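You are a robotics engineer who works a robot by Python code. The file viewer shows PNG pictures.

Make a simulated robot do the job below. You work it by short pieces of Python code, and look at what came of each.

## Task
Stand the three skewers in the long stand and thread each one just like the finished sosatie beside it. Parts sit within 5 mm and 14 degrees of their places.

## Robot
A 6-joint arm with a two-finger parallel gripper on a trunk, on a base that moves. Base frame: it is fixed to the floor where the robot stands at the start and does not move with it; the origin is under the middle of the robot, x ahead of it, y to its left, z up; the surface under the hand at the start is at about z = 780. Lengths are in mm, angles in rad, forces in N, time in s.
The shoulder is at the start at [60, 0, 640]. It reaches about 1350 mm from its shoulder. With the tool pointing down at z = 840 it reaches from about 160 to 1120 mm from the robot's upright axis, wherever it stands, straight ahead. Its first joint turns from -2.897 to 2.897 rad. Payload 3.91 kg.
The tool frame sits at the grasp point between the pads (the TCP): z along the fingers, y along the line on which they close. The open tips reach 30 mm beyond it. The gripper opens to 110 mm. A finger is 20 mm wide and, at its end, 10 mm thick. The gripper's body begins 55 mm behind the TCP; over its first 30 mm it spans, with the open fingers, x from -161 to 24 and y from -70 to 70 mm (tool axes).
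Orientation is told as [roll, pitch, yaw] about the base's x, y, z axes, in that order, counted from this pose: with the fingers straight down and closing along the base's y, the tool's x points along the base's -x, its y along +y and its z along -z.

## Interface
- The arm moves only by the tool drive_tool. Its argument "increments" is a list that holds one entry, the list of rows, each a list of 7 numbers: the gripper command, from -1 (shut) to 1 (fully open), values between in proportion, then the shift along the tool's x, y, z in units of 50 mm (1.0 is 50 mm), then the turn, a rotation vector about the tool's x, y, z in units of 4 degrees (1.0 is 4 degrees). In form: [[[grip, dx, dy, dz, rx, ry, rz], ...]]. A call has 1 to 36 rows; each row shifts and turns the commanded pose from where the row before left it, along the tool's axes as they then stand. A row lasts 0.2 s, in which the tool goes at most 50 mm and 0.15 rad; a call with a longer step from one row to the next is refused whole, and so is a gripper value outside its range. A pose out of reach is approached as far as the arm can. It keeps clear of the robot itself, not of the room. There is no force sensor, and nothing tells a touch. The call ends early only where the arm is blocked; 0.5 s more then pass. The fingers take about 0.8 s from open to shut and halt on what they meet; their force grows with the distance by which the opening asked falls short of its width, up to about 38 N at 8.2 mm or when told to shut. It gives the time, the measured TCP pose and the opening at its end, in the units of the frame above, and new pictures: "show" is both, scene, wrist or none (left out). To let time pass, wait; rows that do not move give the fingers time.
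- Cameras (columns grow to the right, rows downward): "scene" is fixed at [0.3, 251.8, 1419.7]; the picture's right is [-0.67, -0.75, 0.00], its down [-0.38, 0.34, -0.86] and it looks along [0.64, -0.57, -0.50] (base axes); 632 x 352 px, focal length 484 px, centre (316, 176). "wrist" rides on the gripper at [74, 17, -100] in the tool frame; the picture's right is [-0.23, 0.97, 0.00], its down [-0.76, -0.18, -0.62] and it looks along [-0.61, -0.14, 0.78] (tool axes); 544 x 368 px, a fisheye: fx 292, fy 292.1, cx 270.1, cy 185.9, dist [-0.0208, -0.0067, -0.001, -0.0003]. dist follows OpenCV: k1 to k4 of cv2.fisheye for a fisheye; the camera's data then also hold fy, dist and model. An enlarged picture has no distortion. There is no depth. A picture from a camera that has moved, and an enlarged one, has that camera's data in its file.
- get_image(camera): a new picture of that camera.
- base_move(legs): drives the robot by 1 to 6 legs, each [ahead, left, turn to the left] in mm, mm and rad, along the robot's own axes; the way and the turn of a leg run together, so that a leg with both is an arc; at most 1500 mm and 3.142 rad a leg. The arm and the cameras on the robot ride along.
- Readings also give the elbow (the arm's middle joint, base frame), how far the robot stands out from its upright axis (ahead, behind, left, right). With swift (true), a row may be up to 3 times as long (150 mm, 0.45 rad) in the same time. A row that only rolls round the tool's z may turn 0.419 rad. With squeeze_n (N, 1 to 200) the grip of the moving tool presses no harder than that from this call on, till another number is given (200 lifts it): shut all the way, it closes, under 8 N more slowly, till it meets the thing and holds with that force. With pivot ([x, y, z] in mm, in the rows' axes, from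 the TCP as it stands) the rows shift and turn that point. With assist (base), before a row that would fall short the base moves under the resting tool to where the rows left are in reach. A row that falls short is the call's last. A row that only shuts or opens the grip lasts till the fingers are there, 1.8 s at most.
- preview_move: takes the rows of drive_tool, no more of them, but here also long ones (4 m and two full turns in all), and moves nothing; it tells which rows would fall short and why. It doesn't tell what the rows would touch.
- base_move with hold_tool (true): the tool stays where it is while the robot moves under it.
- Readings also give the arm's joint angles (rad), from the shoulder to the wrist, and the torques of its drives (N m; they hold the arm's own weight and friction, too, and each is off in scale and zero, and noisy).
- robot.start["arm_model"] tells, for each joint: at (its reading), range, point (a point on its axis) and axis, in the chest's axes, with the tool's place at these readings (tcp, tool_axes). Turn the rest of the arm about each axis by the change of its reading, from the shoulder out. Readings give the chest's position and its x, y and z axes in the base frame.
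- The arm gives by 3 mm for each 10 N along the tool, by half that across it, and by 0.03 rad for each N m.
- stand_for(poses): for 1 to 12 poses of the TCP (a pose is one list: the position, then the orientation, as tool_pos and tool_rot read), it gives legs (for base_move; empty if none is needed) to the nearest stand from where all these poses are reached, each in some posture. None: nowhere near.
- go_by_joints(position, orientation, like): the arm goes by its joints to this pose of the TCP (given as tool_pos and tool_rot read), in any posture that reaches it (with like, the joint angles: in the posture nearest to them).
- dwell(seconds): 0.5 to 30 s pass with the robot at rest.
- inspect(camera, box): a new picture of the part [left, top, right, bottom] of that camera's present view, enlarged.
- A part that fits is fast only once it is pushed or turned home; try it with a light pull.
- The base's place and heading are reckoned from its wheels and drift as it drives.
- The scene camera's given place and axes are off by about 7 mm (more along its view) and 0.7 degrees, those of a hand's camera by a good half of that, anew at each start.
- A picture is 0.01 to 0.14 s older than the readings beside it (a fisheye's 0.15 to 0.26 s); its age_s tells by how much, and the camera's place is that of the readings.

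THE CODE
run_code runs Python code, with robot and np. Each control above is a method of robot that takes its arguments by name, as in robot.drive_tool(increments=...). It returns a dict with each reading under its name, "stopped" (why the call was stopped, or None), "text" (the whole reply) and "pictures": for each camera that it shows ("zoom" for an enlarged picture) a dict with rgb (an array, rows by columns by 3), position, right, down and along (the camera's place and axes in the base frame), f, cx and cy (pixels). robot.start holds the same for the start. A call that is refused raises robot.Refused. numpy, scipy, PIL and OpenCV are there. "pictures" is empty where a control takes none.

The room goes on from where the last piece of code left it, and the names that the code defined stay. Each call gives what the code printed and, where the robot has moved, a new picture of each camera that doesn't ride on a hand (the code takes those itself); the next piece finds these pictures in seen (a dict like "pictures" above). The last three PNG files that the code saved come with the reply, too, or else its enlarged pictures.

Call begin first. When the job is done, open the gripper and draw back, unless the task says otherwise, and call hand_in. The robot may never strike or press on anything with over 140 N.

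Request:
begin()

```text
The code runs in /workdir/runs/start0.
t: 0.0
tool_pos: [115.2, -582.3, 1096.0]
tool_rot: [0.0, 0.002, 0.001]
finger_gap: 110.2
joint angles: [1.477, -0.014, 0.0, 1.545, 0.0, 1.609, -1.477]
joint torques: [0.39, -22.06, 0.26, -22.42, 0.16, -0.15, 0.12]
elbow: [63.4, -37.9, 1234.1]
robot x, y, heading: [1.1, 0.4, 0.003]
stands out: [305.0, 305.0, 305.0, 653.0]
chest position: [59.6, -1.9, 638.6]
chest axes: [[1.0, 0.0, -0.0011], [0.0, 1.0, 0.002], [0.0011, -0.002, 1.0]]
at 0 s; pictures: scene
```

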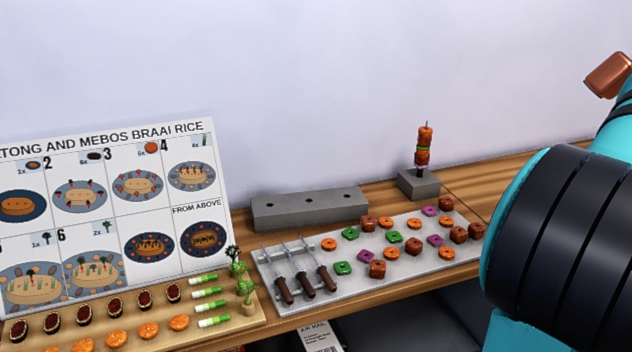

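```python
import json
print({k:v for k,v in robot.start.items() if k not in('pictures',)})
for k,v in robot.start['pictures'].items():
    print(k,{a:b for a,b in v.items() if a!='rgb'})
from PIL import Image
def save(p,name):
    Image.fromarray(np.asarray(p['rgb']).astype(np.uint8)).save(name)
r=robot.inspect(camera='scene',box=[240,170,500,320]); save(r['pictures']['zoom'],'z1.png')
r=robot.inspect(camera='scene',box=[380,110,470,210]); save(r['pictures']['zoom'],'z2.png')
r=robot.get_image(camera='wrist'); save(r['pictures']['wrist'],'w.png')
print({a:b for a,b in r['pictures']['wrist'].items() if a!='rgb'})
print(r['text'])
```

```text
{'stopped': None, 'text': 't: 0.0\ntool_pos: [115.2, -582.3, 1096.0]\ntool_rot: [0.0, 0.002, 0.001]\nfinger_gap: 110.2\njoint angles: [1.477, -0.014, 0.0, 1.545, 0.0, 1.609, -1.477]\njoint torques: [0.39, -22.06, 0.26, -22.42, 0.16, -0.15, 0.12]\nelbow: [63.4, -37.9, 1234.1]\nrobot x, y, heading: [1.1, 0.4, 0.003]\nstands out: [305.0, 305.0, 305.0, 653.0]\nchest position: [59.6, -1.9, 638.6]\nchest axes: [[1.0, 0.0, -0.0011], [0.0, 1.0, 0.002], [0.0011, -0.002, 1.0]]', 't': 0.0, 'tool_pos': [115.2, -582.3, 1096.0], 'tool_rot': [0.0, 0.002, 0.001], 'finger_gap': 110.2, 'joint angles': [1.477, -0.014, 0.0, 1.545, 0.0, 1.609, -1.477], 'joint torques': [0.39, -22.06, 0.26, -22.42, 0.16, -0.15, 0.12], 'elbow': [63.4, -37.9, 1234.1], 'robot x, y, heading': [1.1, 0.4, 0.003], 'stands out': [305.0, 305.0, 305.0, 653.0], 'chest position': [59.6, -1.9, 638.6], 'chest axes': [[1.0, 0.0, -0.0011], [0.0, 1.0, 0.002], [0.0011, -0.002, 1.0]], 'arm_model': {'at': [1.47655, -0.01449, 0.0, 1.54427, -0.0007, 1.60954, -1.4762], 'range': [[-2.86234, 2.86234], [-1.46608, 2.05949], [0.0, 0.0], [0.03491, 2.56563], [-2.86234, 2.86234], [-2.00713, 2.00713], [-3.00197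, 3.00197]], 'point': [[-0.6, 1.0, -149.4], [-0.7, 1.3, 0.6], [-1.2, 4.2, 178.4], [2.1, -35.0, 594.1], [18.4, -207.2, 647.8], [53.3, -577.3, 663.8], [53.4, -577.6, 593.8]], 'axis': [[0.0011, -0.002, -1.0], [0.9956, 0.0941, 0.0009], [0.0, 0.0, 0.0], [0.9956, 0.0941, 0.0009], [0.094, -0.9946, 0.0431], [0.9956, 0.0941, 0.0003], [0.0007, -0.0043, -1.0]], 'slides': [False, False, False, False, False, False, False], 'tcp': [53.5, -578.2, 458.8], 'tool_axes': [[-1.0, 0.0004, -0.0007], [0.0004, 1.0, -0.0043], [0.0007, -0.0043, -1.0]]}}
scene {'position': array([3.0000e-01, 2.5180e+02, 1.4197e+03]), 'right': array([-0.6654, -0.7465,  0.    ]), 'down': array([-0.3767,  0.3358, -0.8633]), 'along': array([ 0.6444, -0.5745, -0.5046]), 'f': 483.6, 'cx': 316.0, 'cy': 176.0, 'age_s': 0.029}
wrist {'position': array([  42.6, -565. , 1195.6]), 'right': array([ 2.273e-01,  9.739e-01, -2.000e-04]), 'down': array([ 0.7635, -0.178 ,  0.6207]), 'along': array([ 0.6044, -0.1412, -0.784 ]), 'f': 292.0, 'cx': 270.1, 'cy': 185.9, 'fy': 292.1, 'dist': array([-0.0208, -0.0067, -0.001 , -0.0003]), 'model': 'fisheye', 'age_s': 0.165}
{'position': array([  42.6, -565. , 1195.6]), 'right': array([ 2.273e-01,  9.739e-01, -2.000e-04]), 'down': array([ 0.7635, -0.178 ,  0.6207]), 'along': array([ 0.6044, -0.1412, -0.784 ]), 'f': 292.0, 'cx': 270.1, 'cy': 185.9, 'fy': 292.1, 'dist': array([-0.0208, -0.0067, -0.001 , -0.0003]), 'model': 'fisheye', 'age_s': 0.165}
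taken
at 0 s; pictures: z1.png, z2.png, w.png
```

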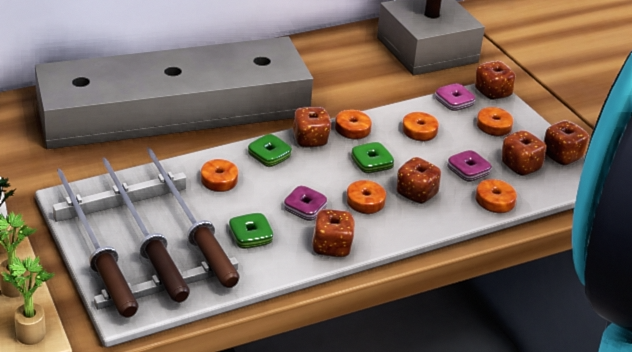

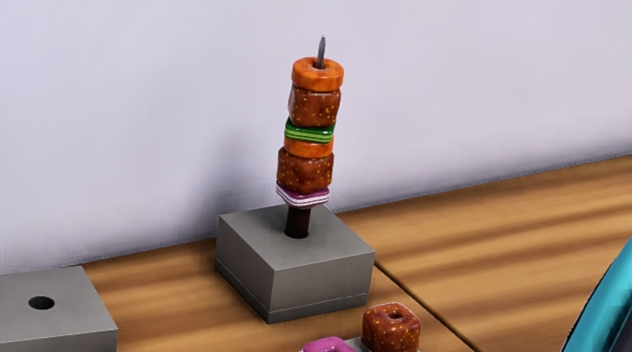

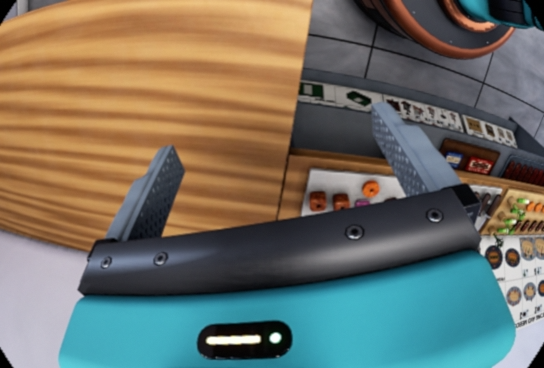

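```python
import cv2
from scipy.spatial.transform import Rotation as Rot
def ray(p,u,v):
    if p.get('model')=='fisheye':
        K=np.array([[p['f'],0,p['cx']],[0,p['fy'],p['cy']],[0,0,1.]])
        xy=cv2.fisheye.undistortPoints(np.array([[[u,v]]],float),K,np.array(p['dist'],float))[0,0]
    else:
        xy=[(u-p['cx'])/p['f'],(v-p['cy'])/p.get('fy',p['f'])]
    d=np.array(p['along'])+xy[0]*np.array(p['right'])+xy[1]*np.array(p['down'])
    return np.array(p['position'],float),d/np.linalg.norm(d)
def onz(p,u,v,z):
    o,d=ray(p,u,v); return o+d*(z-o[2])/d[2]
def proj(p,X):
    X=np.atleast_2d(X)-np.array(p['position'])
    c=np.stack([X@np.array(p['right']),X@np.array(p['down']),X@np.array(p['along'])],1)
    if p.get('model')=='fisheye':
        r=np.hypot(c[:,0],c[:,1]); th=np.arctan2(r,c[:,2]); k=p['dist']
        td=th*(1+k[0]*th**2+k[1]*th**4+k[2]*th**6+k[3]*th**8)
        return np.stack([p['cx']+p['f']*td*c[:,0]/r,p['cy']+p['fy']*td*c[:,1]/r],1)
    return np.stack([p['cx']+p['f']*c[:,0]/c[:,2],p['cy']+p.get('fy',p['f'])*c[:,1]/c[:,2]],1)
np.set_printoptions(precision=2,suppress=True,linewidth=160)
r=robot.inspect(camera='scene',box=[240,170,500,320]); z1=r['pictures']['zoom']
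print({a:b for a,b in z1.items() if a!='rgb'}, z1['rgb'].shape)
for n,(u,v,z) in dict(h1=(81,81,820),h2=(173,71,820),h3=(262,61,820),standFLbot=(46,148,780),standFRbot=(312,112,780),trayFL=(105,345,785),trayBL=(35,192,785),trayBR=(505,82,785),sk1tip=(60,170,800),sk1end=(128,312,800),sk3tip=(151,150,800),sk3end=(230,283,800),meat=(335,220,810),meat2=(567,130,810)).items():
    print(n,onz(z1,u,v,z))
S0=robot.start['pictures']['scene']
for n,(u,v,z) in dict(sample=(422,176,820),wall=(300,196,780),wall2=(500,158,780),edge=(300,315,780),edge2=(470,268,780)).items(): print(n,onz(S0,u,v,z))
```

```text
{'position': array([   0.3,  251.8, 1419.7]), 'right': array([-0.67, -0.75,  0.  ]), 'down': array([-0.38,  0.34, -0.86]), 'along': array([ 0.64, -0.57, -0.5 ]), 'f': 1134.7, 'cx': 189.3, 'cy': 14.1, 'age_s': 0.029} (352, 632, 3)
h1 [ 740.56 -270.12  820.  ]
h2 [ 695.42 -346.86  820.  ]
h3 [ 650.97 -423.56  820.  ]
standFLbot [ 721.75 -212.94  780.  ]
standFRbot [ 596.77 -440.    780.  ]
trayFL [ 490.35 -101.58  785.  ]
trayBL [ 670.58 -165.09  785.  ]
trayBR [ 498.61 -617.77  785.  ]
sk1tip [ 665. -189.  800.]
sk1end [ 493.05 -126.18  800.  ]
sk3tip [ 634.01 -267.09  800.  ]
sk3end [ 464.53 -204.07  800.  ]
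meat [ 452.66 -310.11  810.  ]
meat2 [ 395.71 -559.4   810.  ]
sample [ 592.81 -625.44  820.  ]
wall [ 770.87 -382.7   780.  ]
wall2 [ 548.99 -927.53  780.  ]
edge [ 474.63 -133.42  780.  ]
edge2 [ 345.43 -463.94  780.  ]
at 0 s; pictures: 005_zoom.png
```

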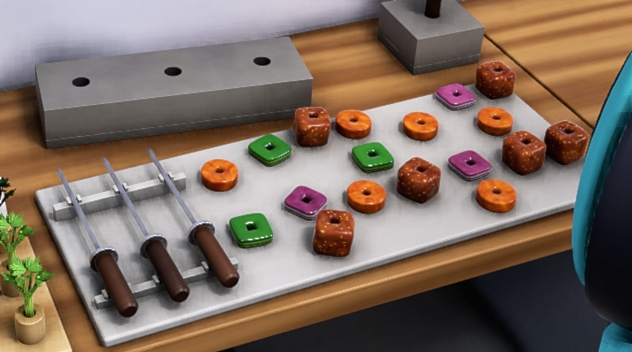

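```python
R0=np.diag([-1.,1,-1])
def rpy2R(rpy): return Rot.from_euler('xyz',rpy).as_matrix()@R0
def R2rpy(R): return Rot.from_matrix(R@R0.T).as_euler('xyz')
ST={'last':robot.start,'grip':1.0}
def pose(r=None):
    r=r or ST['last']; return np.array(r['tool_pos'],float),rpy2R(r['tool_rot'])
def mkrows(p0,Ra,p1,Rb,grip,step=35.,astep=0.11,ease=True):
    rv=Rot.from_matrix(Ra.T@Rb).as_rotvec()
    n=int(max(1,np.ceil(np.linalg.norm(p1-p0)/step),np.ceil(np.linalg.norm(rv)/astep)))
    w=np.ones(n)
    if ease and n>=2: w=np.concatenate([[.35],[.7],np.ones(n-1),[.7],[.35]])
    w=w/w.sum(); rows=[]; R=Ra.copy()
    for wi in w:
        d=R.T@((p1-p0)*wi)
        rows.append([float(grip)]+list(map(float,d/50))+list(map(float,np.degrees(rv*wi)/4)))
        R=R@Rot.from_rotvec(rv*wi).as_matrix()
    return rows
def drive(rows,show=None,**kw):
    r=None
    for i in range(0,len(rows),36):
        a=dict(increments=[rows[i:i+36]],**kw)
        if show and i+36>=len(rows): a['show']=show
        r=robot.drive_tool(**a); ST['last']=r; ST['grip']=rows[min(i+35,len(rows)-1)][0]
        if r['stopped']: print('STOPPED',r['stopped']); break
    return r
def goto(p1,Rb=None,grip=None,step=35.,astep=0.11,show=None,verbose=True,**kw):
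    p0,Ra=pose(); Rb=Ra if Rb is None else Rb
    grip=ST['grip'] if grip is None else grip
    r=drive(mkrows(p0,Ra,np.array(p1,float),Rb,grip,step,astep),show,**kw)
    p,R=pose()
    if verbose: print('at',p,'err',p-p1,'rerr(deg)',np.degrees(Rot.from_matrix(R@Rb.T).as_rotvec()),'gap',r['finger_gap'],'t',r['t'])
    return r
def preview(p1,Rb):
    p0,Ra=pose(); rows=mkrows(p0,Ra,np.array(p1,float),Rb,ST['grip'],60,0.2,False)
    return robot.preview_move(increments=[rows])['text']
def Rdown(yawdeg,tilt=0):
    # tilt>0: fingers lean toward the yaw heading
    return Rot.from_euler('z',yawdeg,degrees=True).as_matrix()@Rot.from_euler('y',-tilt,degrees=True).as_matrix()@R0
print(preview([470,-330,1050],Rdown(-21)))
r=goto([470,-330,1050],Rdown(-21),show='both')
print(r['text'])
save(r['pictures']['wrist'],'w.png')
```

```text
every row is in reach
at [ 470.8 -330.7 1050.8] err [ 0.8 -0.7  0.8] rerr(deg) [ 0.09 -0.09 -0.14] gap 110.2 t 4.7
t: 4.7
tool_pos: [470.8, -330.7, 1050.8]
tool_rot: [0.002, -0.001, -0.369]
finger_gap: 110.2
joint angles: [0.679, -0.12, 0.0, 1.731, 0.003, 1.527, -0.311]
joint torques: [0.8, -16.69, 0.06, -23.07, 0.08, -0.18, 0.09]
elbow: [40.0, 14.2, 1233.7]
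joints allow a turn about the tool's z of: [3.316, -2.618]
robot x, y, heading: [1.1, 0.4, 0.003]
stands out: [641.0, 305.0, 305.0, 406.0]
chest position: [61.3, -0.3, 638.8]
chest axes: [[1.0, 0.0, -0.0021], [0.0, 1.0, 0.0009], [0.0021, -0.0009, 1.0]]
at 5 s; pictures: scene, w.png
```

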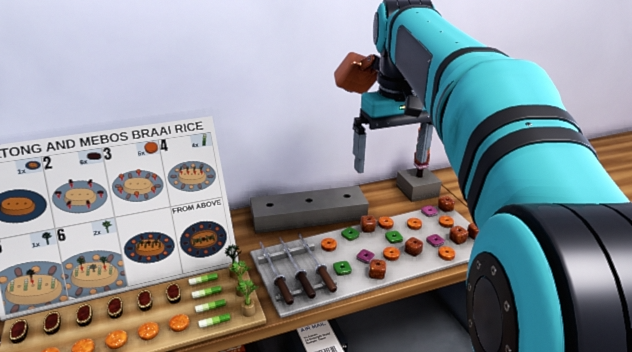

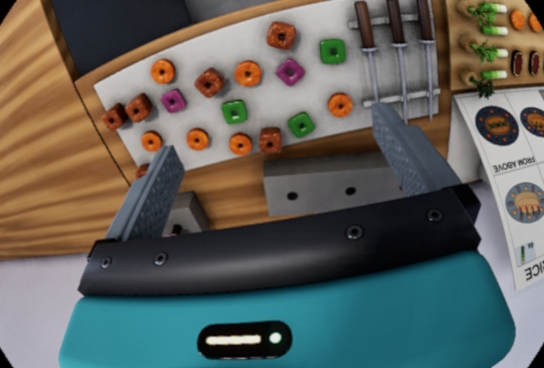

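```python
def zoom(cam,box,name=None):
    r=robot.inspect(camera=cam,box=[int(b) for b in box]); p=r['pictures']['zoom']
    if name: save(p,name)
    return p
W1=r['pictures']['wrist']
zoom('scene',[280,0,520,190],'z1.png')
zA=zoom('wrist',[310,0,470,140],'z2.png')
zB=zoom('wrist',[90,10,360,190],'z3.png')
for z in (zA,zB): print({a:b for a,b in z.items() if a!='rgb'}, z['rgb'].shape)
```

```text
{'position': array([ 407.9, -288.6, 1152.4]), 'right': array([0.56, 0.83, 0.  ]), 'down': array([ 0.64, -0.44,  0.63]), 'along': array([ 0.52, -0.35, -0.78]), 'f': 600.5, 'cx': -83.6, 'cy': 611.3, 'age_s': 0.164} (544, 544, 3)
{'position': array([ 407.9, -288.6, 1152.4]), 'right': array([0.56, 0.83, 0.  ]), 'down': array([ 0.64, -0.44,  0.63]), 'along': array([ 0.52, -0.35, -0.78]), 'f': 439.7, 'cx': 380.6, 'cy': 454.1, 'age_s': 0.164} (544, 544, 3)
at 5 s; pictures: z1.png, z2.png, z3.png
```

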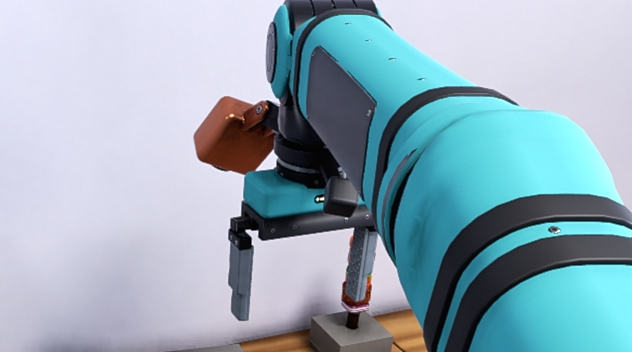

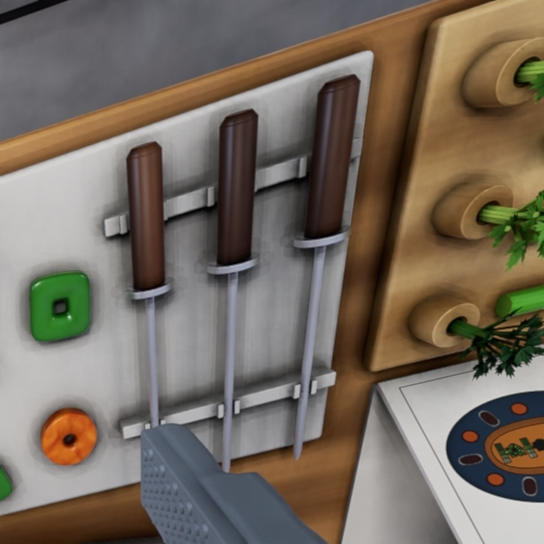

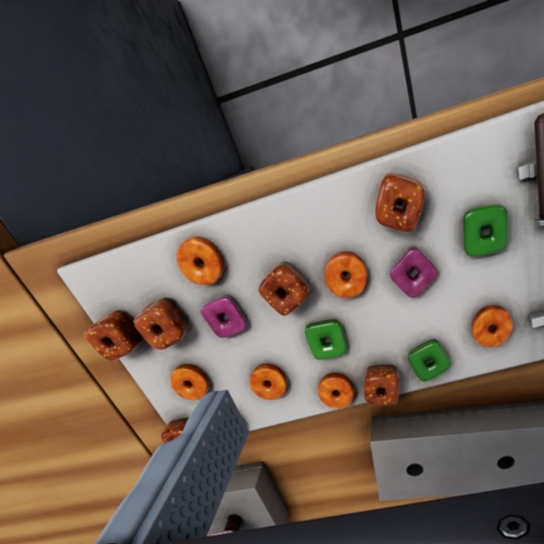

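```python
TY=np.radians(-21)
N=np.array([np.cos(TY),np.sin(TY),0]); T=np.array([-np.sin(TY),np.cos(TY),0]); UP=np.array([0,0,1.])
def B(n,t,z): return n*N+t*T+z*UP
def tf(X): X=np.asarray(X); return np.stack([X@N,X@T,X@UP],-1)
def Rt(yaw,tilt=0): return Rdown(-21+yaw,tilt)
def zoomat(cam,X,half,name=None,full=None):
    full=full or robot.get_image(camera=cam)['pictures'][cam]
    u,v=proj(full,X)[0]; H,W=full['rgb'].shape[:2]
    hx,hy=(half,half) if cam=='wrist' else (half*W/H,half)
    u=np.clip(u,hx,W-hx); v=np.clip(v,hy,H-hy)
    return zoom(cam,[round(u-hx),round(v-hy),round(u+hx),round(v+hy)],name)
def montage(ims,name,cols=3,scale=1):
    ims=[np.asarray(i['rgb'] if isinstance(i,dict) else i).astype(np.uint8) for i in ims]
    h=max(i.shape[0] for i in ims); w=max(i.shape[1] for i in ims); rows=(len(ims)+cols-1)//cols
    M=np.zeros((rows*h,cols*w,3),np.uint8)
    for k,i in enumerate(ims): M[k//cols*h:k//cols*h+i.shape[0],k%cols*w:k%cols*w+i.shape[1]]=i
    if scale!=1: M=cv2.resize(M,None,fx=scale,fy=scale,interpolation=cv2.INTER_AREA if scale<1 else cv2.INTER_CUBIC)
    Image.fromarray(M).save(name)
VIEWS=[]
def view(boxes=([130,0,410,200],)):
    robot.dwell(seconds=0.5)
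    r=robot.get_image(camera='wrist'); w=r['pictures']['wrist']
    d=dict(pose=pose(),full=w,zooms=[zoom('wrist',b) for b in boxes]); VIEWS.append(d); return d
print(tf(pose()[0]))
goto(B(640,-90,1040),Rt(0,15))
v=view(([170,20,390,200],))
save(v['full'],'w.png'); save(v['zooms'][0],'z1.png')
```

```text
[ 558.04 -140.02 1050.8 ]
at [ 564.1 -313.7 1040.7] err [-1.14 -0.32  0.7 ] rerr(deg) [-0.14  0.41 -0.04] gap 110.2 t 6.3
at 7 s; pictures: scene, w.png, z1.png
```

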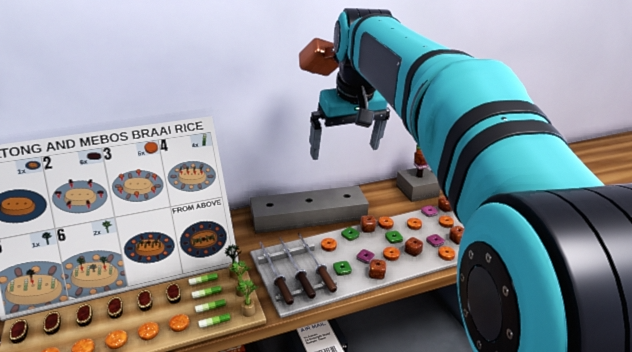

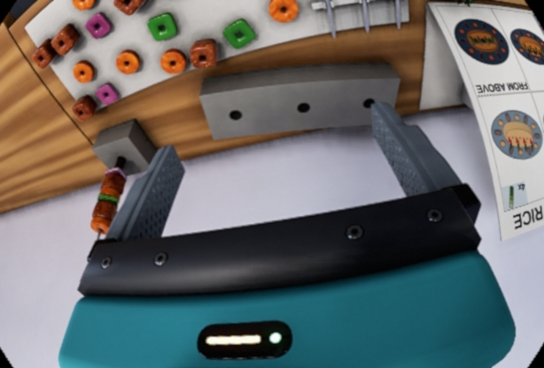

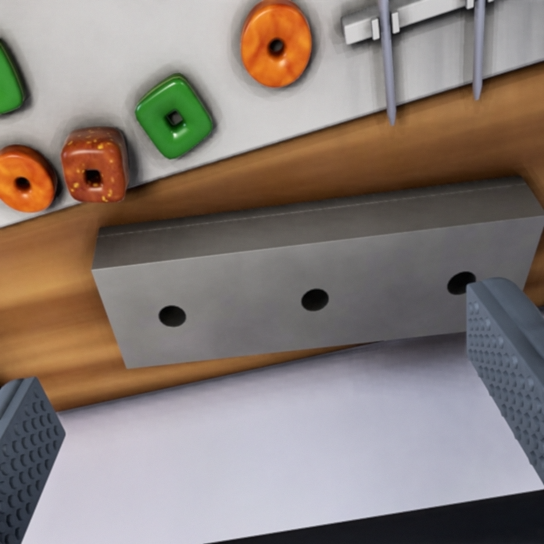

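```python
BX=([20,0,210,190],[180,0,370,190],[340,0,530,190])
VIEWS=[]
view(BX)
for (n,t,z,yaw,tilt) in [(600,40,1010,0,5),(560,-50,1000,40,0),(600,-160,1020,80,10),(560,-250,1020,20,15),(600,-330,1040,0,25),(560,-200,1000,-30,0),(620,-20,1020,-80,10),(560,-100,980,0,15)]:
    goto(B(n,t,z),Rt(yaw,tilt)); view(BX)
montage([v['full'] for v in VIEWS],'m.png')
```

```text
at [ 574.5 -175.6 1008.9] err [ 0.02  2.08 -1.1 ] rerr(deg) [-0.11 -0.13  0.14] gap 110.2 t 9.1
at [ 505.4 -248.1  999.7] err [ 0.51 -0.73 -0.3 ] rerr(deg) [0.16 0.06 0.14] gap 110.2 t 12.1
at [ 501.9 -364.5 1021. ] err [-0.91 -0.11  1.  ] rerr(deg) [-0.08 -0.08 -0.06] gap 110.2 t 15.1
at [ 433.2 -434.6 1020.3] err [-0.01 -0.52  0.3 ] rerr(deg) [ 0.16 -0.24  0.07] gap 110.2 t 18.7
at [ 442.4 -523.2 1039. ] err [ 0.51 -0.1  -1.  ] rerr(deg) [-0.04  0.04 -0.17] gap 110.2 t 21.0
at [ 450.9 -386.8  999.6] err [-0.23  0.6  -0.4 ] rerr(deg) [-0.25 -0.05 -0.22] gap 110.2 t 23.9
at [ 571.3 -240.8 1021.7] err [-0.35  0.06  1.7 ] rerr(deg) [0.13 0.2  0.06] gap 110.2 t 27.3
at [ 485.3 -293.2  978.6] err [-1.67  0.84 -1.4 ] rerr(deg) [ 0.12 -0.3   0.2 ] gap 110.2 t 31.4
at 32 s; pictures: scene, m.png
```

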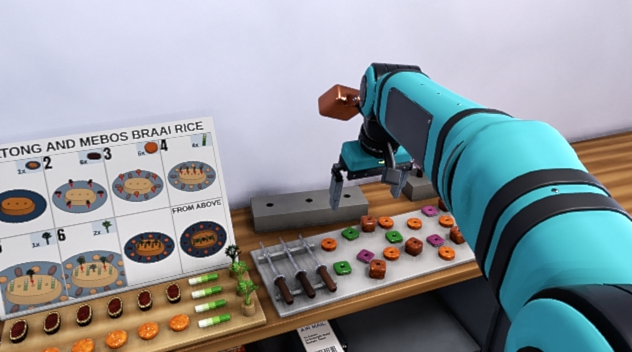

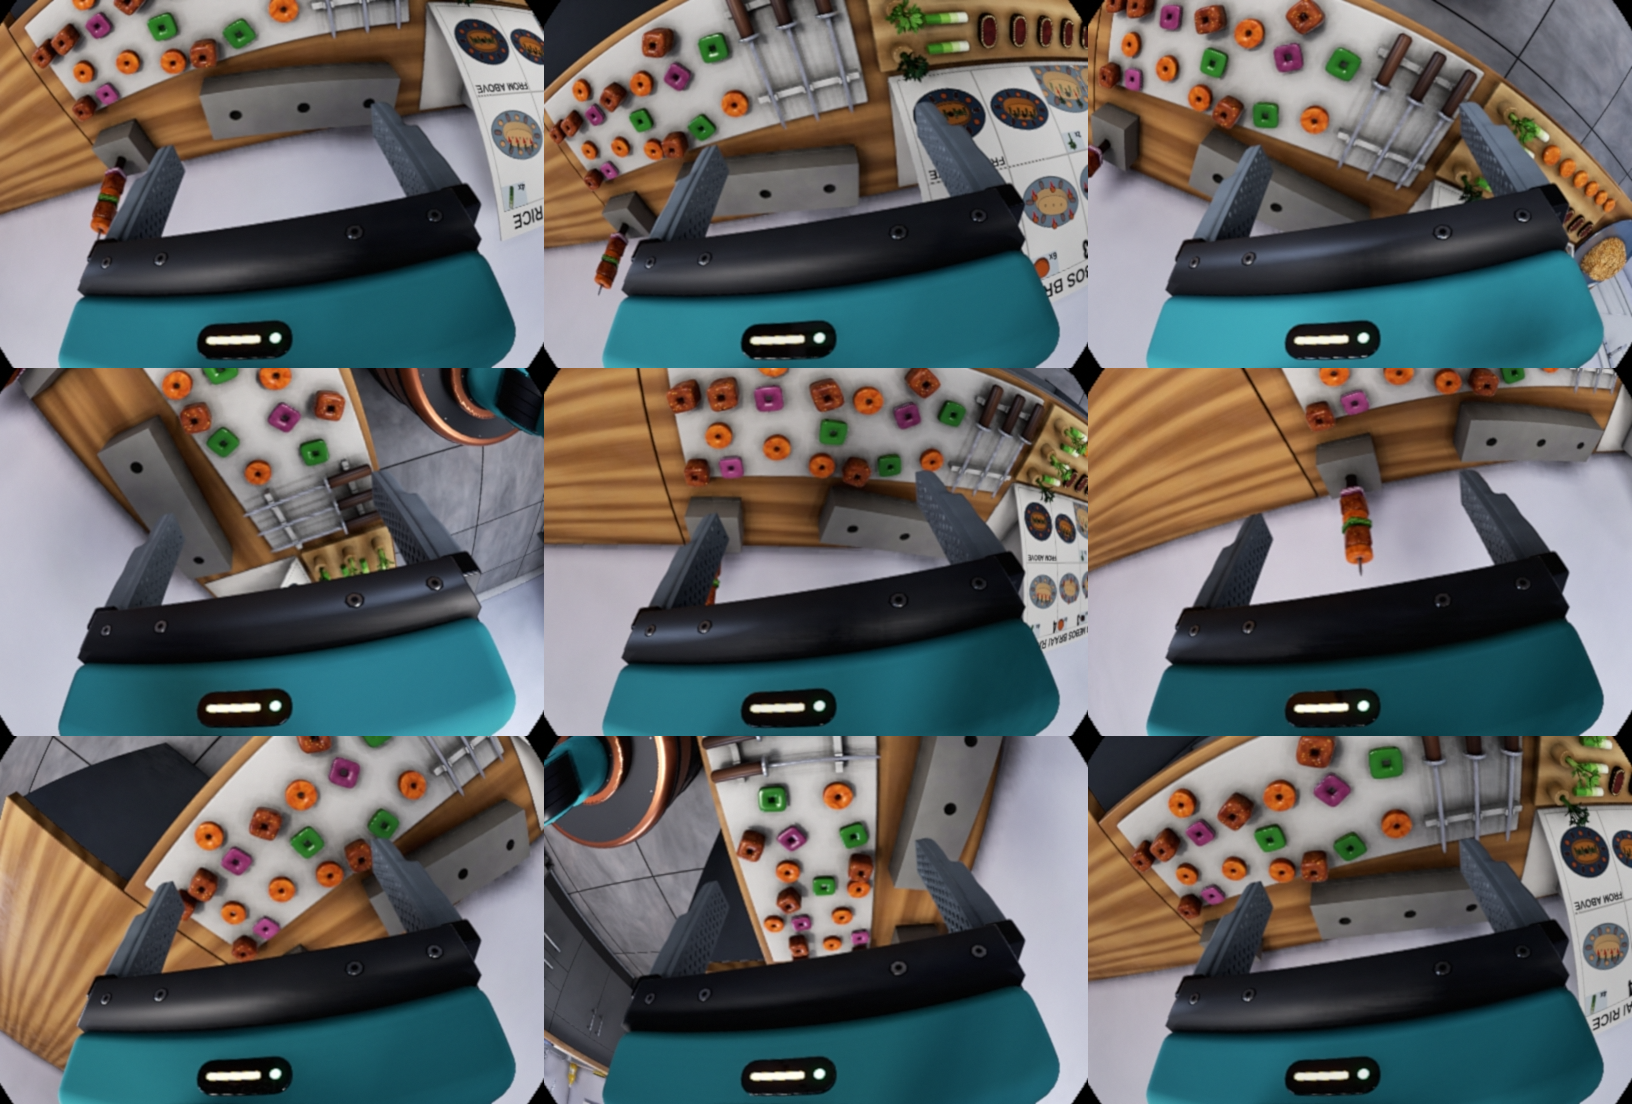

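```python
def ortho(p,c,z,half=24,res=0.25):
    # picture: up=+n, left=+t
    g=np.arange(-half,half+1e-6,res); nn,tt=np.meshgrid(-g,-g,indexing='ij')
    X=(c[0]+nn)[...,None]*N+(c[1]+tt)[...,None]*T+z*UP
    uv=proj(p,X.reshape(-1,3)).reshape(len(g),len(g),2).astype(np.float32)
    return cv2.remap(np.asarray(p['rgb']).astype(np.uint8),uv[...,0],uv[...,1],cv2.INTER_CUBIC)
PX=dict(M1=(400,205),M2=(284,292),M3=(157,326),M4=(106,340),M5=(381,388),A1=(492,327),A2=(345,275),A3=(199,263),A4=(335,391),A5=(268,382),A6=(189,383),G1=(486,232),G2=(325,341),G3=(428,361),O1=(414,273),O2=(223,318))
HT=dict(M=811,A=797,G=795,O=795,H=820)
P={k:tf(onz(zB,*uv,HT[k[0]])) for k,uv in PX.items()}
f=VIEWS[4]['full']
P['M6']=tf(onz(f,151,105,811)); P['O3']=tf(onz(f,187,100,795))
f=VIEWS[0]['full']
for k,uv in dict(H3=(235,115),H2=(303,107),H1=(370,104)).items(): P[k]=tf(onz(f,*uv,820))
for k in P: print(k,P[k])
def bestpic(v,X):
    best=None
    for z in v['zooms']:
        u=proj(z,X)[0]; m=min(u[0],u[1],543-u[0],543-u[1])
        if (X-z['position'])@z['along']>0 and m>12 and z['rgb'][int(u[1]),int(u[0])].sum()>0 and (best is None or m>best[0]): best=(m,z)
    return None if best is None else best[1]
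ims=[]
for k in ['M2','M5','A1','A5','G2','O1','H2','H3']:
    for v in VIEWS:
        z=bestpic(v,B(*P[k])); ims.append(np.zeros((193,193,3)) if z is None else ortho(z,P[k],P[k][2]))
montage(ims,'m.png',cols=9)
```

```text
M1 [ 541.24 -121.67  811.  ]
M2 [ 578.47 -220.21  811.  ]
M3 [ 580.46 -329.43  811.  ]
M4 [ 581.59 -376.55  811.  ]
M5 [ 677.7  -167.03  811.  ]
A1 [650.04 -64.51 797.  ]
A2 [ 580.91 -173.13  797.  ]
A3 [ 546.61 -279.61  797.  ]
A4 [ 678.87 -211.11  797.  ]
A5 [ 655.65 -267.92  797.  ]
A6 [ 639.94 -338.59  797.  ]
G1 [575.86 -63.05 795.  ]
G2 [ 630.43 -205.51  795.  ]
G3 [ 669.65 -122.07  795.  ]
O1 [ 592.43 -120.41  795.  ]
O2 [ 591.38 -281.96  795.  ]
M6 [ 684.53 -372.51  811.  ]
O3 [ 688.87 -328.52  795.  ]
H3 [ 772.19 -155.52  820.  ]
H2 [782.48 -66.79 820.  ]
H1 [796.57  24.32 820.  ]
at 32 s; pictures: m.png
```

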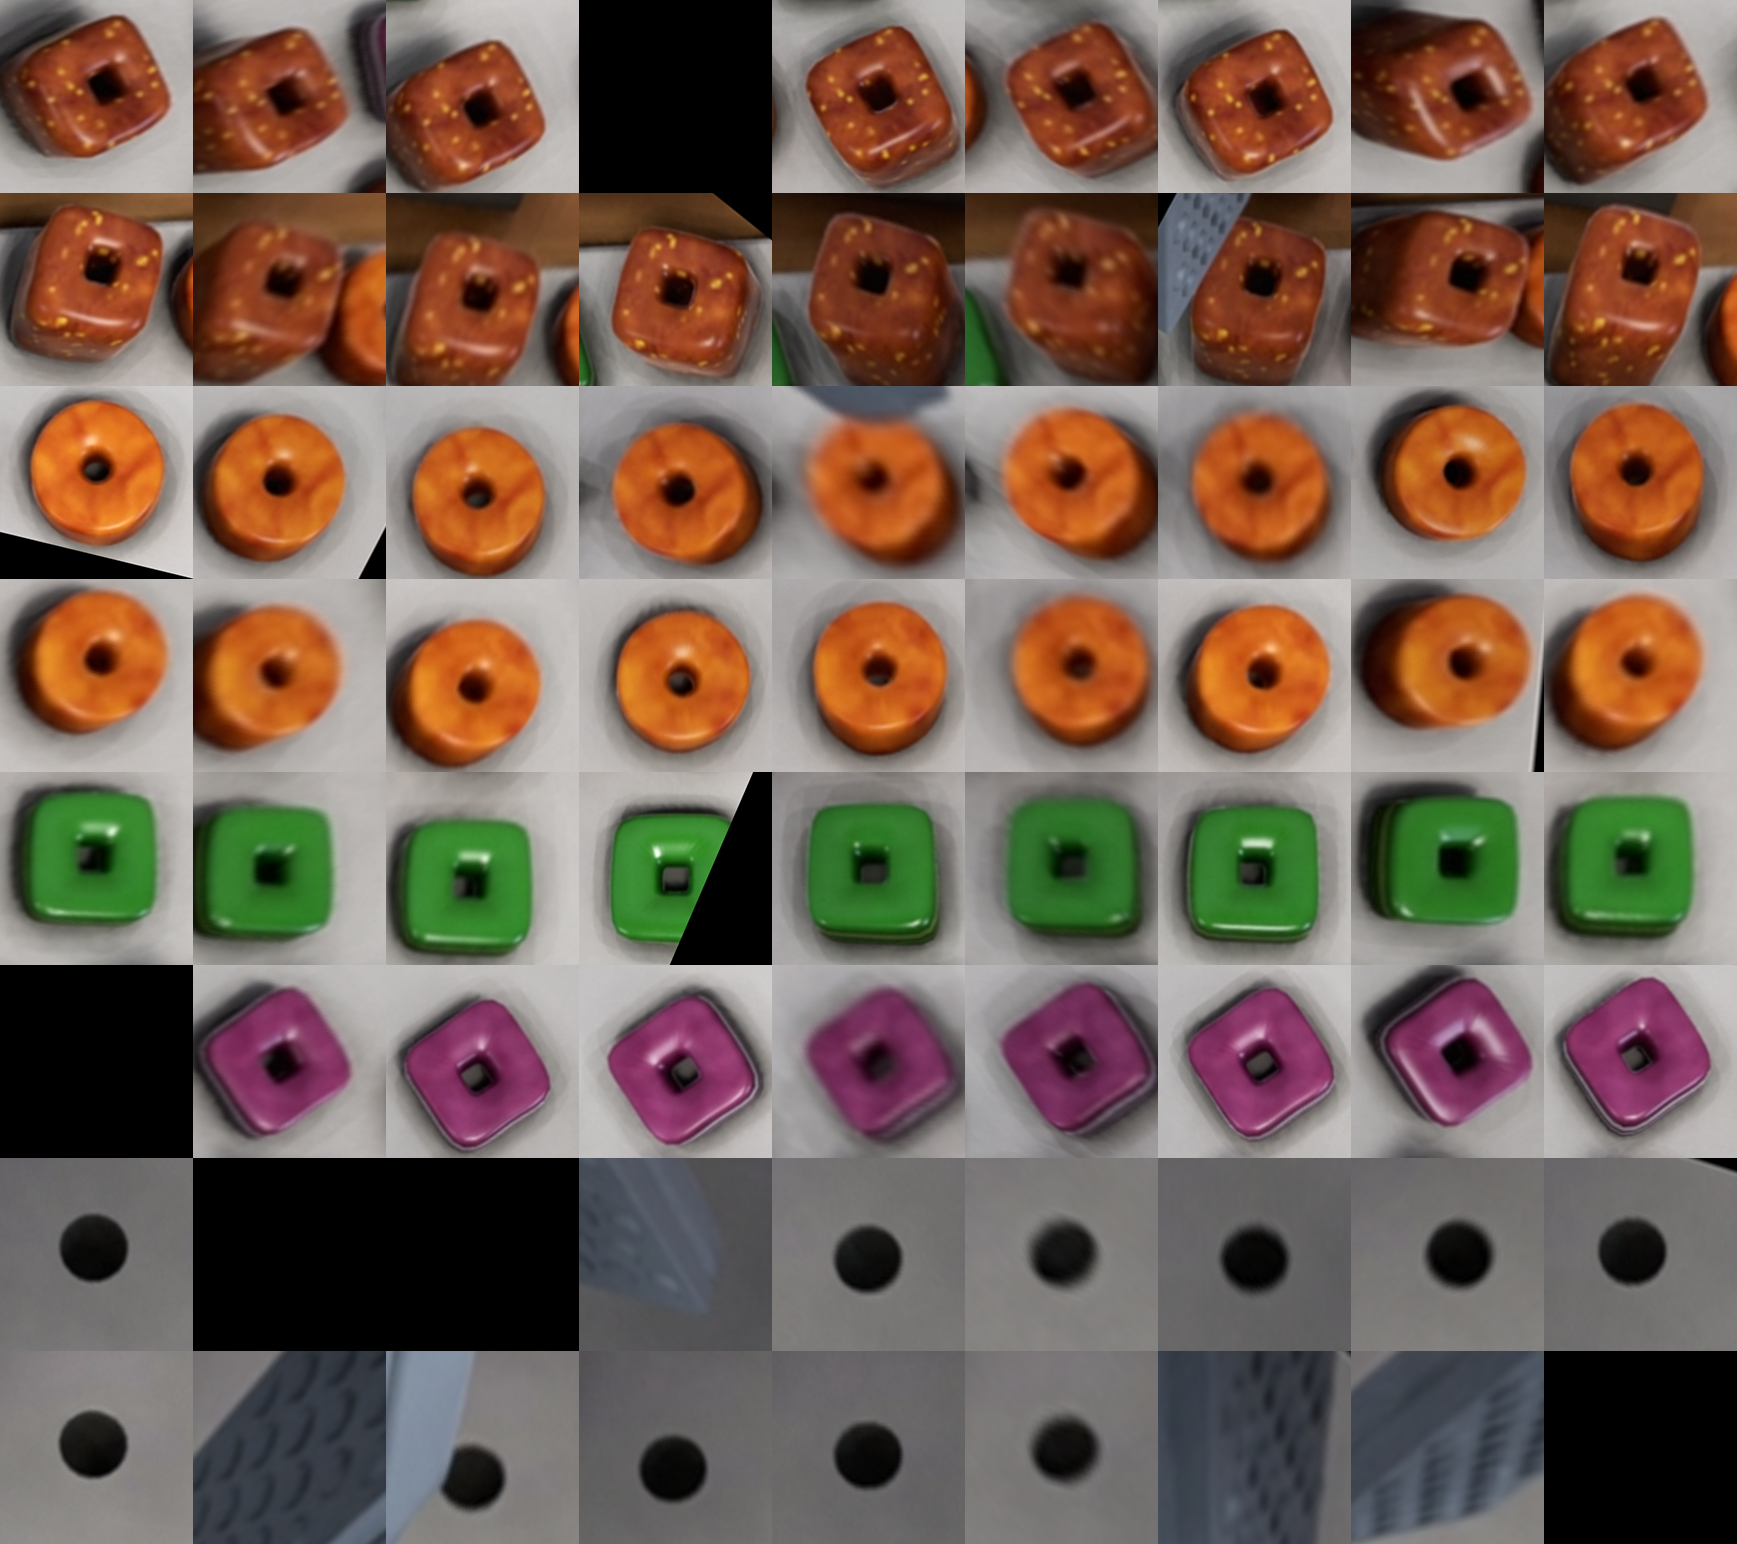

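```python
from scipy import ndimage as ndi
from scipy.optimize import least_squares
def holecentre(im,kind,res=0.25,maxoff=9):
    im=cv2.GaussianBlur(im.astype(np.float32),(0,0),1.0); h=(im.shape[0]-1)/2
    if kind=='H':
        s=im.mean(2); thr=(np.median(s)+s.min())/2; rng=(190,270)
    else:
        s=im.max(2)-im.min(2)
        yy,xx=np.mgrid[:s.shape[0],:s.shape[1]]; rr=np.hypot(yy-h,xx-h)*res
        thr=0.5*np.percentile(s[rr<14],70); rng=(25,110)
    lab,n=ndi.label(s<thr); best=None
    for i in range(1,n+1):
        m=lab==i
        if m[0].any() or m[-1].any() or m[:,0].any() or m[:,-1].any(): continue
        m=ndi.binary_fill_holes(m); a=m.sum()*res*res; cy,cx=ndi.center_of_mass(m)
        d=np.hypot(cy-h,cx-h)*res
        if rng[0]<a<rng[1] and d<maxoff and (best is None or d<best[0]): best=(d,np.array([-(cy-h)*res,-(cx-h)*res]),a)
    return best
OBS=[]
for k in P:
    for i,v in enumerate(VIEWS):
        z=bestpic(v,B(*P[k]))
        if z is None: continue
        b=holecentre(ortho(z,P[k],P[k][2]),k[0])
        if b is None: continue
        X=B(P[k][0]+b[1][0],P[k][1]+b[1][1],P[k][2])
        Rc=np.stack([z['right'],z['down'],z['along']],1); d=Rc.T@(X-z['position']); d/=np.linalg.norm(d)
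        OBS.append((k,i,d))
print(len(OBS))
# nominal mount
for v in VIEWS:
    p,R=v['pose']; z=v['full']; Rc=np.stack([z['right'],z['down'],z['along']],1)
    print(R.T@(z['position']-p),Rot.from_matrix(R.T@Rc).as_rotvec()*57.3)
def campose(z):
    Rc=np.stack([z['right'],z['down'],z['along']],1); return np.array(z['position'],float),Rot.from_matrix(Rc).as_matrix()
keys=list(P); CP=[campose(v['full']) for v in VIEWS]
def res_(x,full=False):
    dt,dr=x[:3],x[3:6]; nv=len(VIEWS); pv=x[6:6+6*nv].reshape(nv,6); X=x[6+6*nv:].reshape(-1,3)
    cams=[]
    for (c,Rc),e in zip(CP,pv):
        cams.append((c+Rc@dt+e[:3],Rot.from_rotvec(e[3:]).as_matrix()@Rc@Rot.from_rotvec(dr).as_matrix()))
    out=[]
    for k,i,d in OBS:
        c,Rc=cams[i]; q=Rc.T@(X[keys.index(k)]-c); out.append((q/np.linalg.norm(q)-d)*np.linalg.norm(q)/0.25)
    out=np.concatenate(out)
    if full: return out*0.25
    return np.concatenate([out,(pv[:,:3]/0.4).ravel(),(pv[:,3:]/0.0012).ravel(),dt/4,dr/0.008])
x0=np.concatenate([np.zeros(6+6*len(VIEWS)),np.concatenate([B(*P[k]) for k in keys])])
sol=least_squares(res_,x0,loss='soft_l1',x_scale='jac')
x=sol.x; print('dt',x[:3],'dr deg',np.degrees(x[3:6]),'rms',res_(x,True).std())
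cov=np.linalg.inv(sol.jac.T@sol.jac); print('sd',np.sqrt(np.diag(cov))[:3],np.degrees(np.sqrt(np.diag(cov))[3:6]))
pv=x[6:6+6*len(VIEWS)].reshape(-1,6); print(pv*[1,1,1,1000,1000,1000])
X=x[6+6*len(VIEWS):].reshape(-1,3)
for k,Xi in zip(keys,X): print(k,tf(Xi),sum(o[0]==k for o in OBS))
```

```text
142
[  72.73   17.12 -101.2 ] [-27.55 -34.6   98.8 ]
[  73.5    17.47 -100.63] [-27.53 -34.48  98.77]
[ 72.92  16.82 -99.85] [-27.3  -34.64  98.86]
[  73.73   16.34 -100.62] [-27.32 -34.54  98.78]
[ 73.5   16.05 -99.48] [-27.34 -34.7   98.67]
[  74.63   16.43 -100.98] [-27.44 -34.52  98.59]
[  72.71   18.   -101.83] [-27.28 -34.35  98.81]
[ 72.9   17.11 -99.4 ] [-27.41 -34.6   98.91]
[  69.9    18.68 -100.43] [-27.35 -34.5   98.9 ]
dt [ 0.2   4.88 -8.6 ] dr deg [-0.09 -0.45 -0.04] rms 0.07189659732640376
sd [0.49 1.38 1.29] [0.08 0.1  0.11]
[[-0.05  0.25 -0.09  0.43  0.77 -0.16]
 [ 0.31 -0.09 -0.1  -0.21 -1.51 -0.25]
 [ 0.09 -0.3   0.94 -0.89 -0.08  0.42]
 [-0.07  0.16 -0.05  0.4   0.5   0.09]
 [-0.15  0.46  0.16  0.58  0.19  0.23]
 [ 0.25 -0.05 -0.01 -0.28 -1.91 -0.32]
 [-0.02 -0.3  -0.26 -0.36  0.21  0.11]
 [ 0.12  0.15  0.06  0.8  -0.24  1.09]
 [-1.26 -0.2  -0.13 -0.26  0.6  -1.  ]]
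M1 [ 539.57 -123.24  817.72] 9
M2 [ 576.01 -225.03  817.6 ] 8
M3 [ 580.05 -335.23  817.56] 6
M4 [ 580.21 -380.72  817.85] 6
M5 [ 678.84 -170.7   818.02] 9
A1 [650.44 -66.13 801.71] 8
A2 [ 579.9  -175.55  801.35] 9
A3 [ 543.89 -283.72  801.2 ] 6
A4 [ 680.15 -214.66  801.88] 9
A5 [ 655.74 -273.63  801.66] 7
A6 [ 638.72 -345.52  801.75] 5
G1 [573.75 -64.66 799.54] 8
G2 [ 629.3  -208.21  799.69] 9
G3 [ 669.86 -123.61  799.84] 9
O1 [ 590.87 -123.35  799.48] 8
O2 [ 589.08 -286.44  799.37] 7
M6 [ 690.16 -378.45  817.55] 3
O3 [ 688.35 -332.59  799.96] 5
H3 [ 770.38 -157.76  826.  ] 4
H2 [781.65 -68.38 826.02] 5
H1 [792.93  20.98 826.04] 2
at 32 s; pictures: none, as the robot has not moved
```

```python
def settle(s=0.5):
    r=robot.dwell(seconds=s); ST['last']=r; return r
def view(boxes=BX):
    settle(0.7)
    r=robot.get_image(camera='wrist'); w=r['pictures']['wrist']
    d=dict(pose=pose(),full=w,zooms=[zoom('wrist',b) for b in boxes]); VIEWS.append(d); return d
settle()
for (n,t,z,yaw,tilt) in [(520,-100,960,0,35),(500,-220,930,0,50),(620,-370,990,0,45)]:
    print(preview(B(n,t,z),Rt(yaw,tilt)))
    goto(B(n,t,z),Rt(yaw,tilt)); v=view()
    p,R=v['pose']; z=v['full']; Rc=campose(z)[1]; print(R.T@(z['position']-p),Rot.from_matrix(R.T@Rc).as_rotvec()*57.3)
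montage([v['full'] for v in VIEWS[-3:]],'m.png')
SA=zoomat('wrist',B(785,-378,900),80,'z1.png')
montage([zoom('wrist',[130,130,210,210]),zoom('wrist',[350,85,430,165])],'z2.png',cols=2)
```

```text
every row is in reach
at [ 451.9 -279.8  959.9] err [ 2.27 -0.09 -0.1 ] rerr(deg) [0.08 0.33 0.05] gap 110.2 t 34.2
[  73.17   16.94 -101.49] [-27.29 -34.53  98.81]
every row is in reach
at [ 387.1 -384.7  930.7] err [-0.85 -0.13  0.7 ] rerr(deg) [-0.24  0.19 -0.09] gap 110.2 t 37.0
[  71.84   17.22 -100.38] [-27.61 -34.55  98.63]
every row is in reach
at [ 445.7 -569.7  988.1] err [-0.52 -2.09 -1.9 ] rerr(deg) [ 0.39 -0.44 -0.13] gap 110.2 t 39.9
[  73.53   17.1  -101.45] [-27.52 -34.62  98.75]
at 41 s; pictures: scene, m.png, z1.png, z2.png
```

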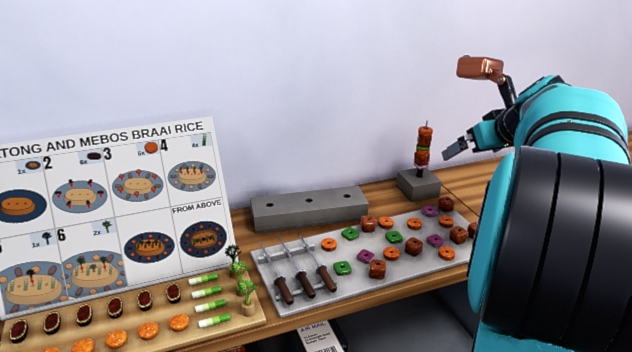

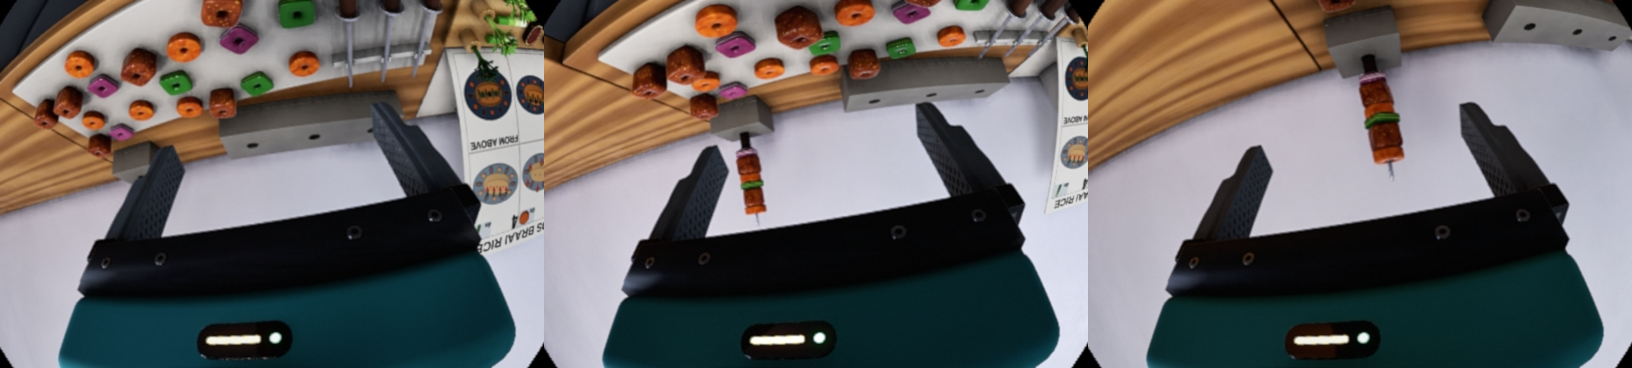

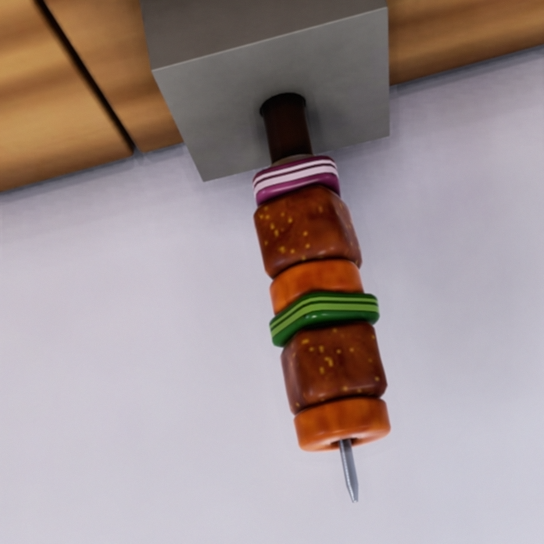

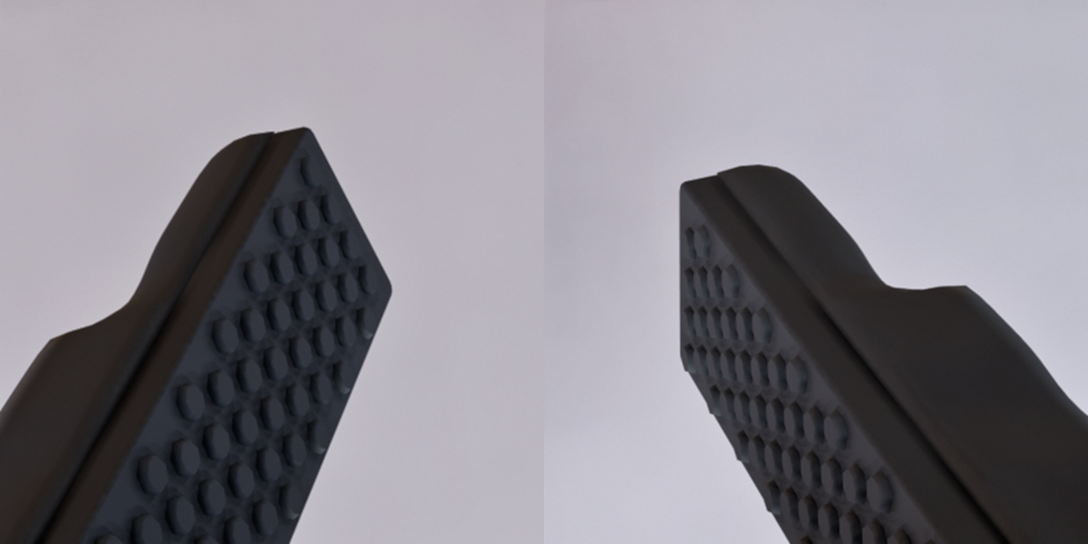

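```python
for k,Xi in zip(keys,X): P[k]=tf(Xi)
def fixcam(z,dt,dr):
    c,Rc=campose(z); z=dict(z); R2=Rc@Rot.from_rotvec(dr).as_matrix()
    z['position']=c+Rc@dt; z['right'],z['down'],z['along']=R2[:,0],R2[:,1],R2[:,2]; return z
DT,DR=x[:3].copy(),x[3:6].copy()
OBS=[]
for k in P:
    for i,v in enumerate(VIEWS):
        z=bestpic(dict(zooms=[fixcam(q,DT,DR) for q in v['zooms']]),B(*P[k]))
        if z is None: continue
        dd=B(*P[k])-z['position']; inc=np.degrees(np.arccos(-dd[2]/np.linalg.norm(dd)))
        if inc>50 and k[0]!='H': continue
        b=holecentre(ortho(z,P[k],P[k][2]),k[0])
        if b is None: continue
        Xo=B(P[k][0]+b[1][0],P[k][1]+b[1][1],P[k][2])
        Rc=np.stack([z['right'],z['down'],z['along']],1); d=Rc.T@(Xo-z['position']); d/=np.linalg.norm(d)
        OBS.append((k,i,d))
print(len(OBS),[sum(o[1]==i for o in OBS) for i in range(len(VIEWS))])
CP=[campose(v['full']) for v in VIEWS]
def fit(sp,sr):
    def f(x):
        pv=x[6:6+6*len(VIEWS)].reshape(-1,6)
        return np.concatenate([res_(x,True)/0.15,(pv[:,:3]/sp).ravel(),(pv[:,3:]/sr).ravel(),x[:3]/4,x[3:6]/0.008])
    x0=np.concatenate([DT,DR,np.zeros(6*len(VIEWS)),np.concatenate([B(*P[k]) for k in keys])])
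    sol=least_squares(f,x0,loss='soft_l1',f_scale=2,x_scale='jac'); x=sol.x
    print(sp,sr,'dt',x[:3],'dr deg',np.degrees(x[3:6]),'rms',res_(x,True).std(),'H2',tf(x[6+6*len(VIEWS):].reshape(-1,3)[keys.index('H2')]))
    return x
for sp,sr in [(0.02,0.00005),(0.8,0.002),(0.5,0.0015)]: x=fit(sp,sr)
print(x[6:6+6*len(VIEWS)].reshape(-1,6)*[1,1,1,1000,1000,1000])
# mount in tool frame
mp=np.mean([v['pose'][1].T@(v['full']['position']-v['pose'][0]) for v in VIEWS[9:]+VIEWS[:8]],0)
mR=Rot.from_matrix([v['pose'][1].T@campose(v['full'])[1] for v in VIEWS]).mean().as_matrix()
print(mp,mR.T)
zl=zoom('wrist',[130,130,210,210]); zr=zoom('wrist',[350,85,430,165])
def intool(z,dt,dr,mp_=None):
    z=dict(z); R2=mR@Rot.from_rotvec(dr).as_matrix(); z['position']=(mp if mp_ is None else mp_)+mR@dt; z['right'],z['down'],z['along']=R2.T; return z
for dt,dr in [(np.zeros(3),np.zeros(3)),(x[:3],x[3:6])]:
    print('mount',mp+mR@dt)
    for z,uv,y in [(zl,(307,125),-55.1),(zl,(393,291),-55.1),(zr,(136,183),55.1),(zr,(136,360),55.1)]:
        o,d=ray(intool(z,dt,dr),*uv); print(o+d*(y-o[1])/d[1], o+d*(30-o[2])/d[2])
```

```text
157 [18, 13, 19, 12, 18, 18, 17, 13, 14, 6, 1, 8]
0.02 5e-05 dt [ 0.93  5.52 -8.53] dr deg [-0.05 -0.54 -0.09] rms 0.20257214568523924 H2 [780.74 -68.66 827.39]
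0.8 0.002 dt [ 0.04  4.37 -8.04] dr deg [-0.07 -0.42 -0.11] rms 0.07088016740583229 H2 [781.07 -68.5  825.9 ]
0.5 0.0015 dt [ 0.18  4.66 -8.33] dr deg [-0.08 -0.45 -0.1 ] rms 0.07286988897342996 H2 [781.14 -68.55 826.21]
[[ 0.06  0.32 -0.05  0.13  1.31 -0.46]
 [ 0.16 -0.34 -0.29 -0.69 -1.43 -0.37]
 [ 0.2  -0.34  1.29 -0.83  0.92  0.68]
 [-0.03  0.23 -0.    0.82  1.21  0.24]
 [-0.03  0.61  0.29  0.54 -0.03  0.38]
 [ 0.24  0.15 -0.02 -0.14 -2.82 -0.01]
 [-0.03 -0.44 -0.13 -0.59 -0.12  0.08]
 [-0.13 -0.1   0.38  0.6  -0.01  1.16]
 [-1.38 -0.2  -0.01 -0.76  0.27 -1.16]
 [ 0.24  0.51 -0.37  0.3  -0.49  1.02]
 [-0.14 -0.11 -0.38  0.21  1.57 -0.53]
 [ 0.3  -0.19 -0.24  0.08  0.2  -1.21]]
[  73.2    16.96 -100.66] [[-0.23  0.97 -0.  ]
 [-0.76 -0.18 -0.62]
 [-0.61 -0.14  0.78]]
mount [  73.2    16.96 -100.66]
[  7.59 -55.1   37.57] [ 11.18 -51.15  30.  ]
[-12.11 -55.1   37.62] [ -7.41 -51.13  30.  ]
[ 9.19 55.1  33.53] [10.87 54.1  30.  ]
[-9.77 55.1  33.58] [-7.56 54.08 30.  ]
mount [  74.67   17.49 -110.08]
[ 10.   -55.1   26.31] [  8.25 -57.06  30.  ]
[ -9.43 -55.1   26.24] [-11.75 -57.1   30.  ]
[ 9.39 55.1  26.9 ] [ 7.91 55.95 30.  ]
[-10.07  55.1   27.2 ] [-11.8   55.87  30.  ]
at 41 s; pictures: 098_zoom.png, 099_zoom.png
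```

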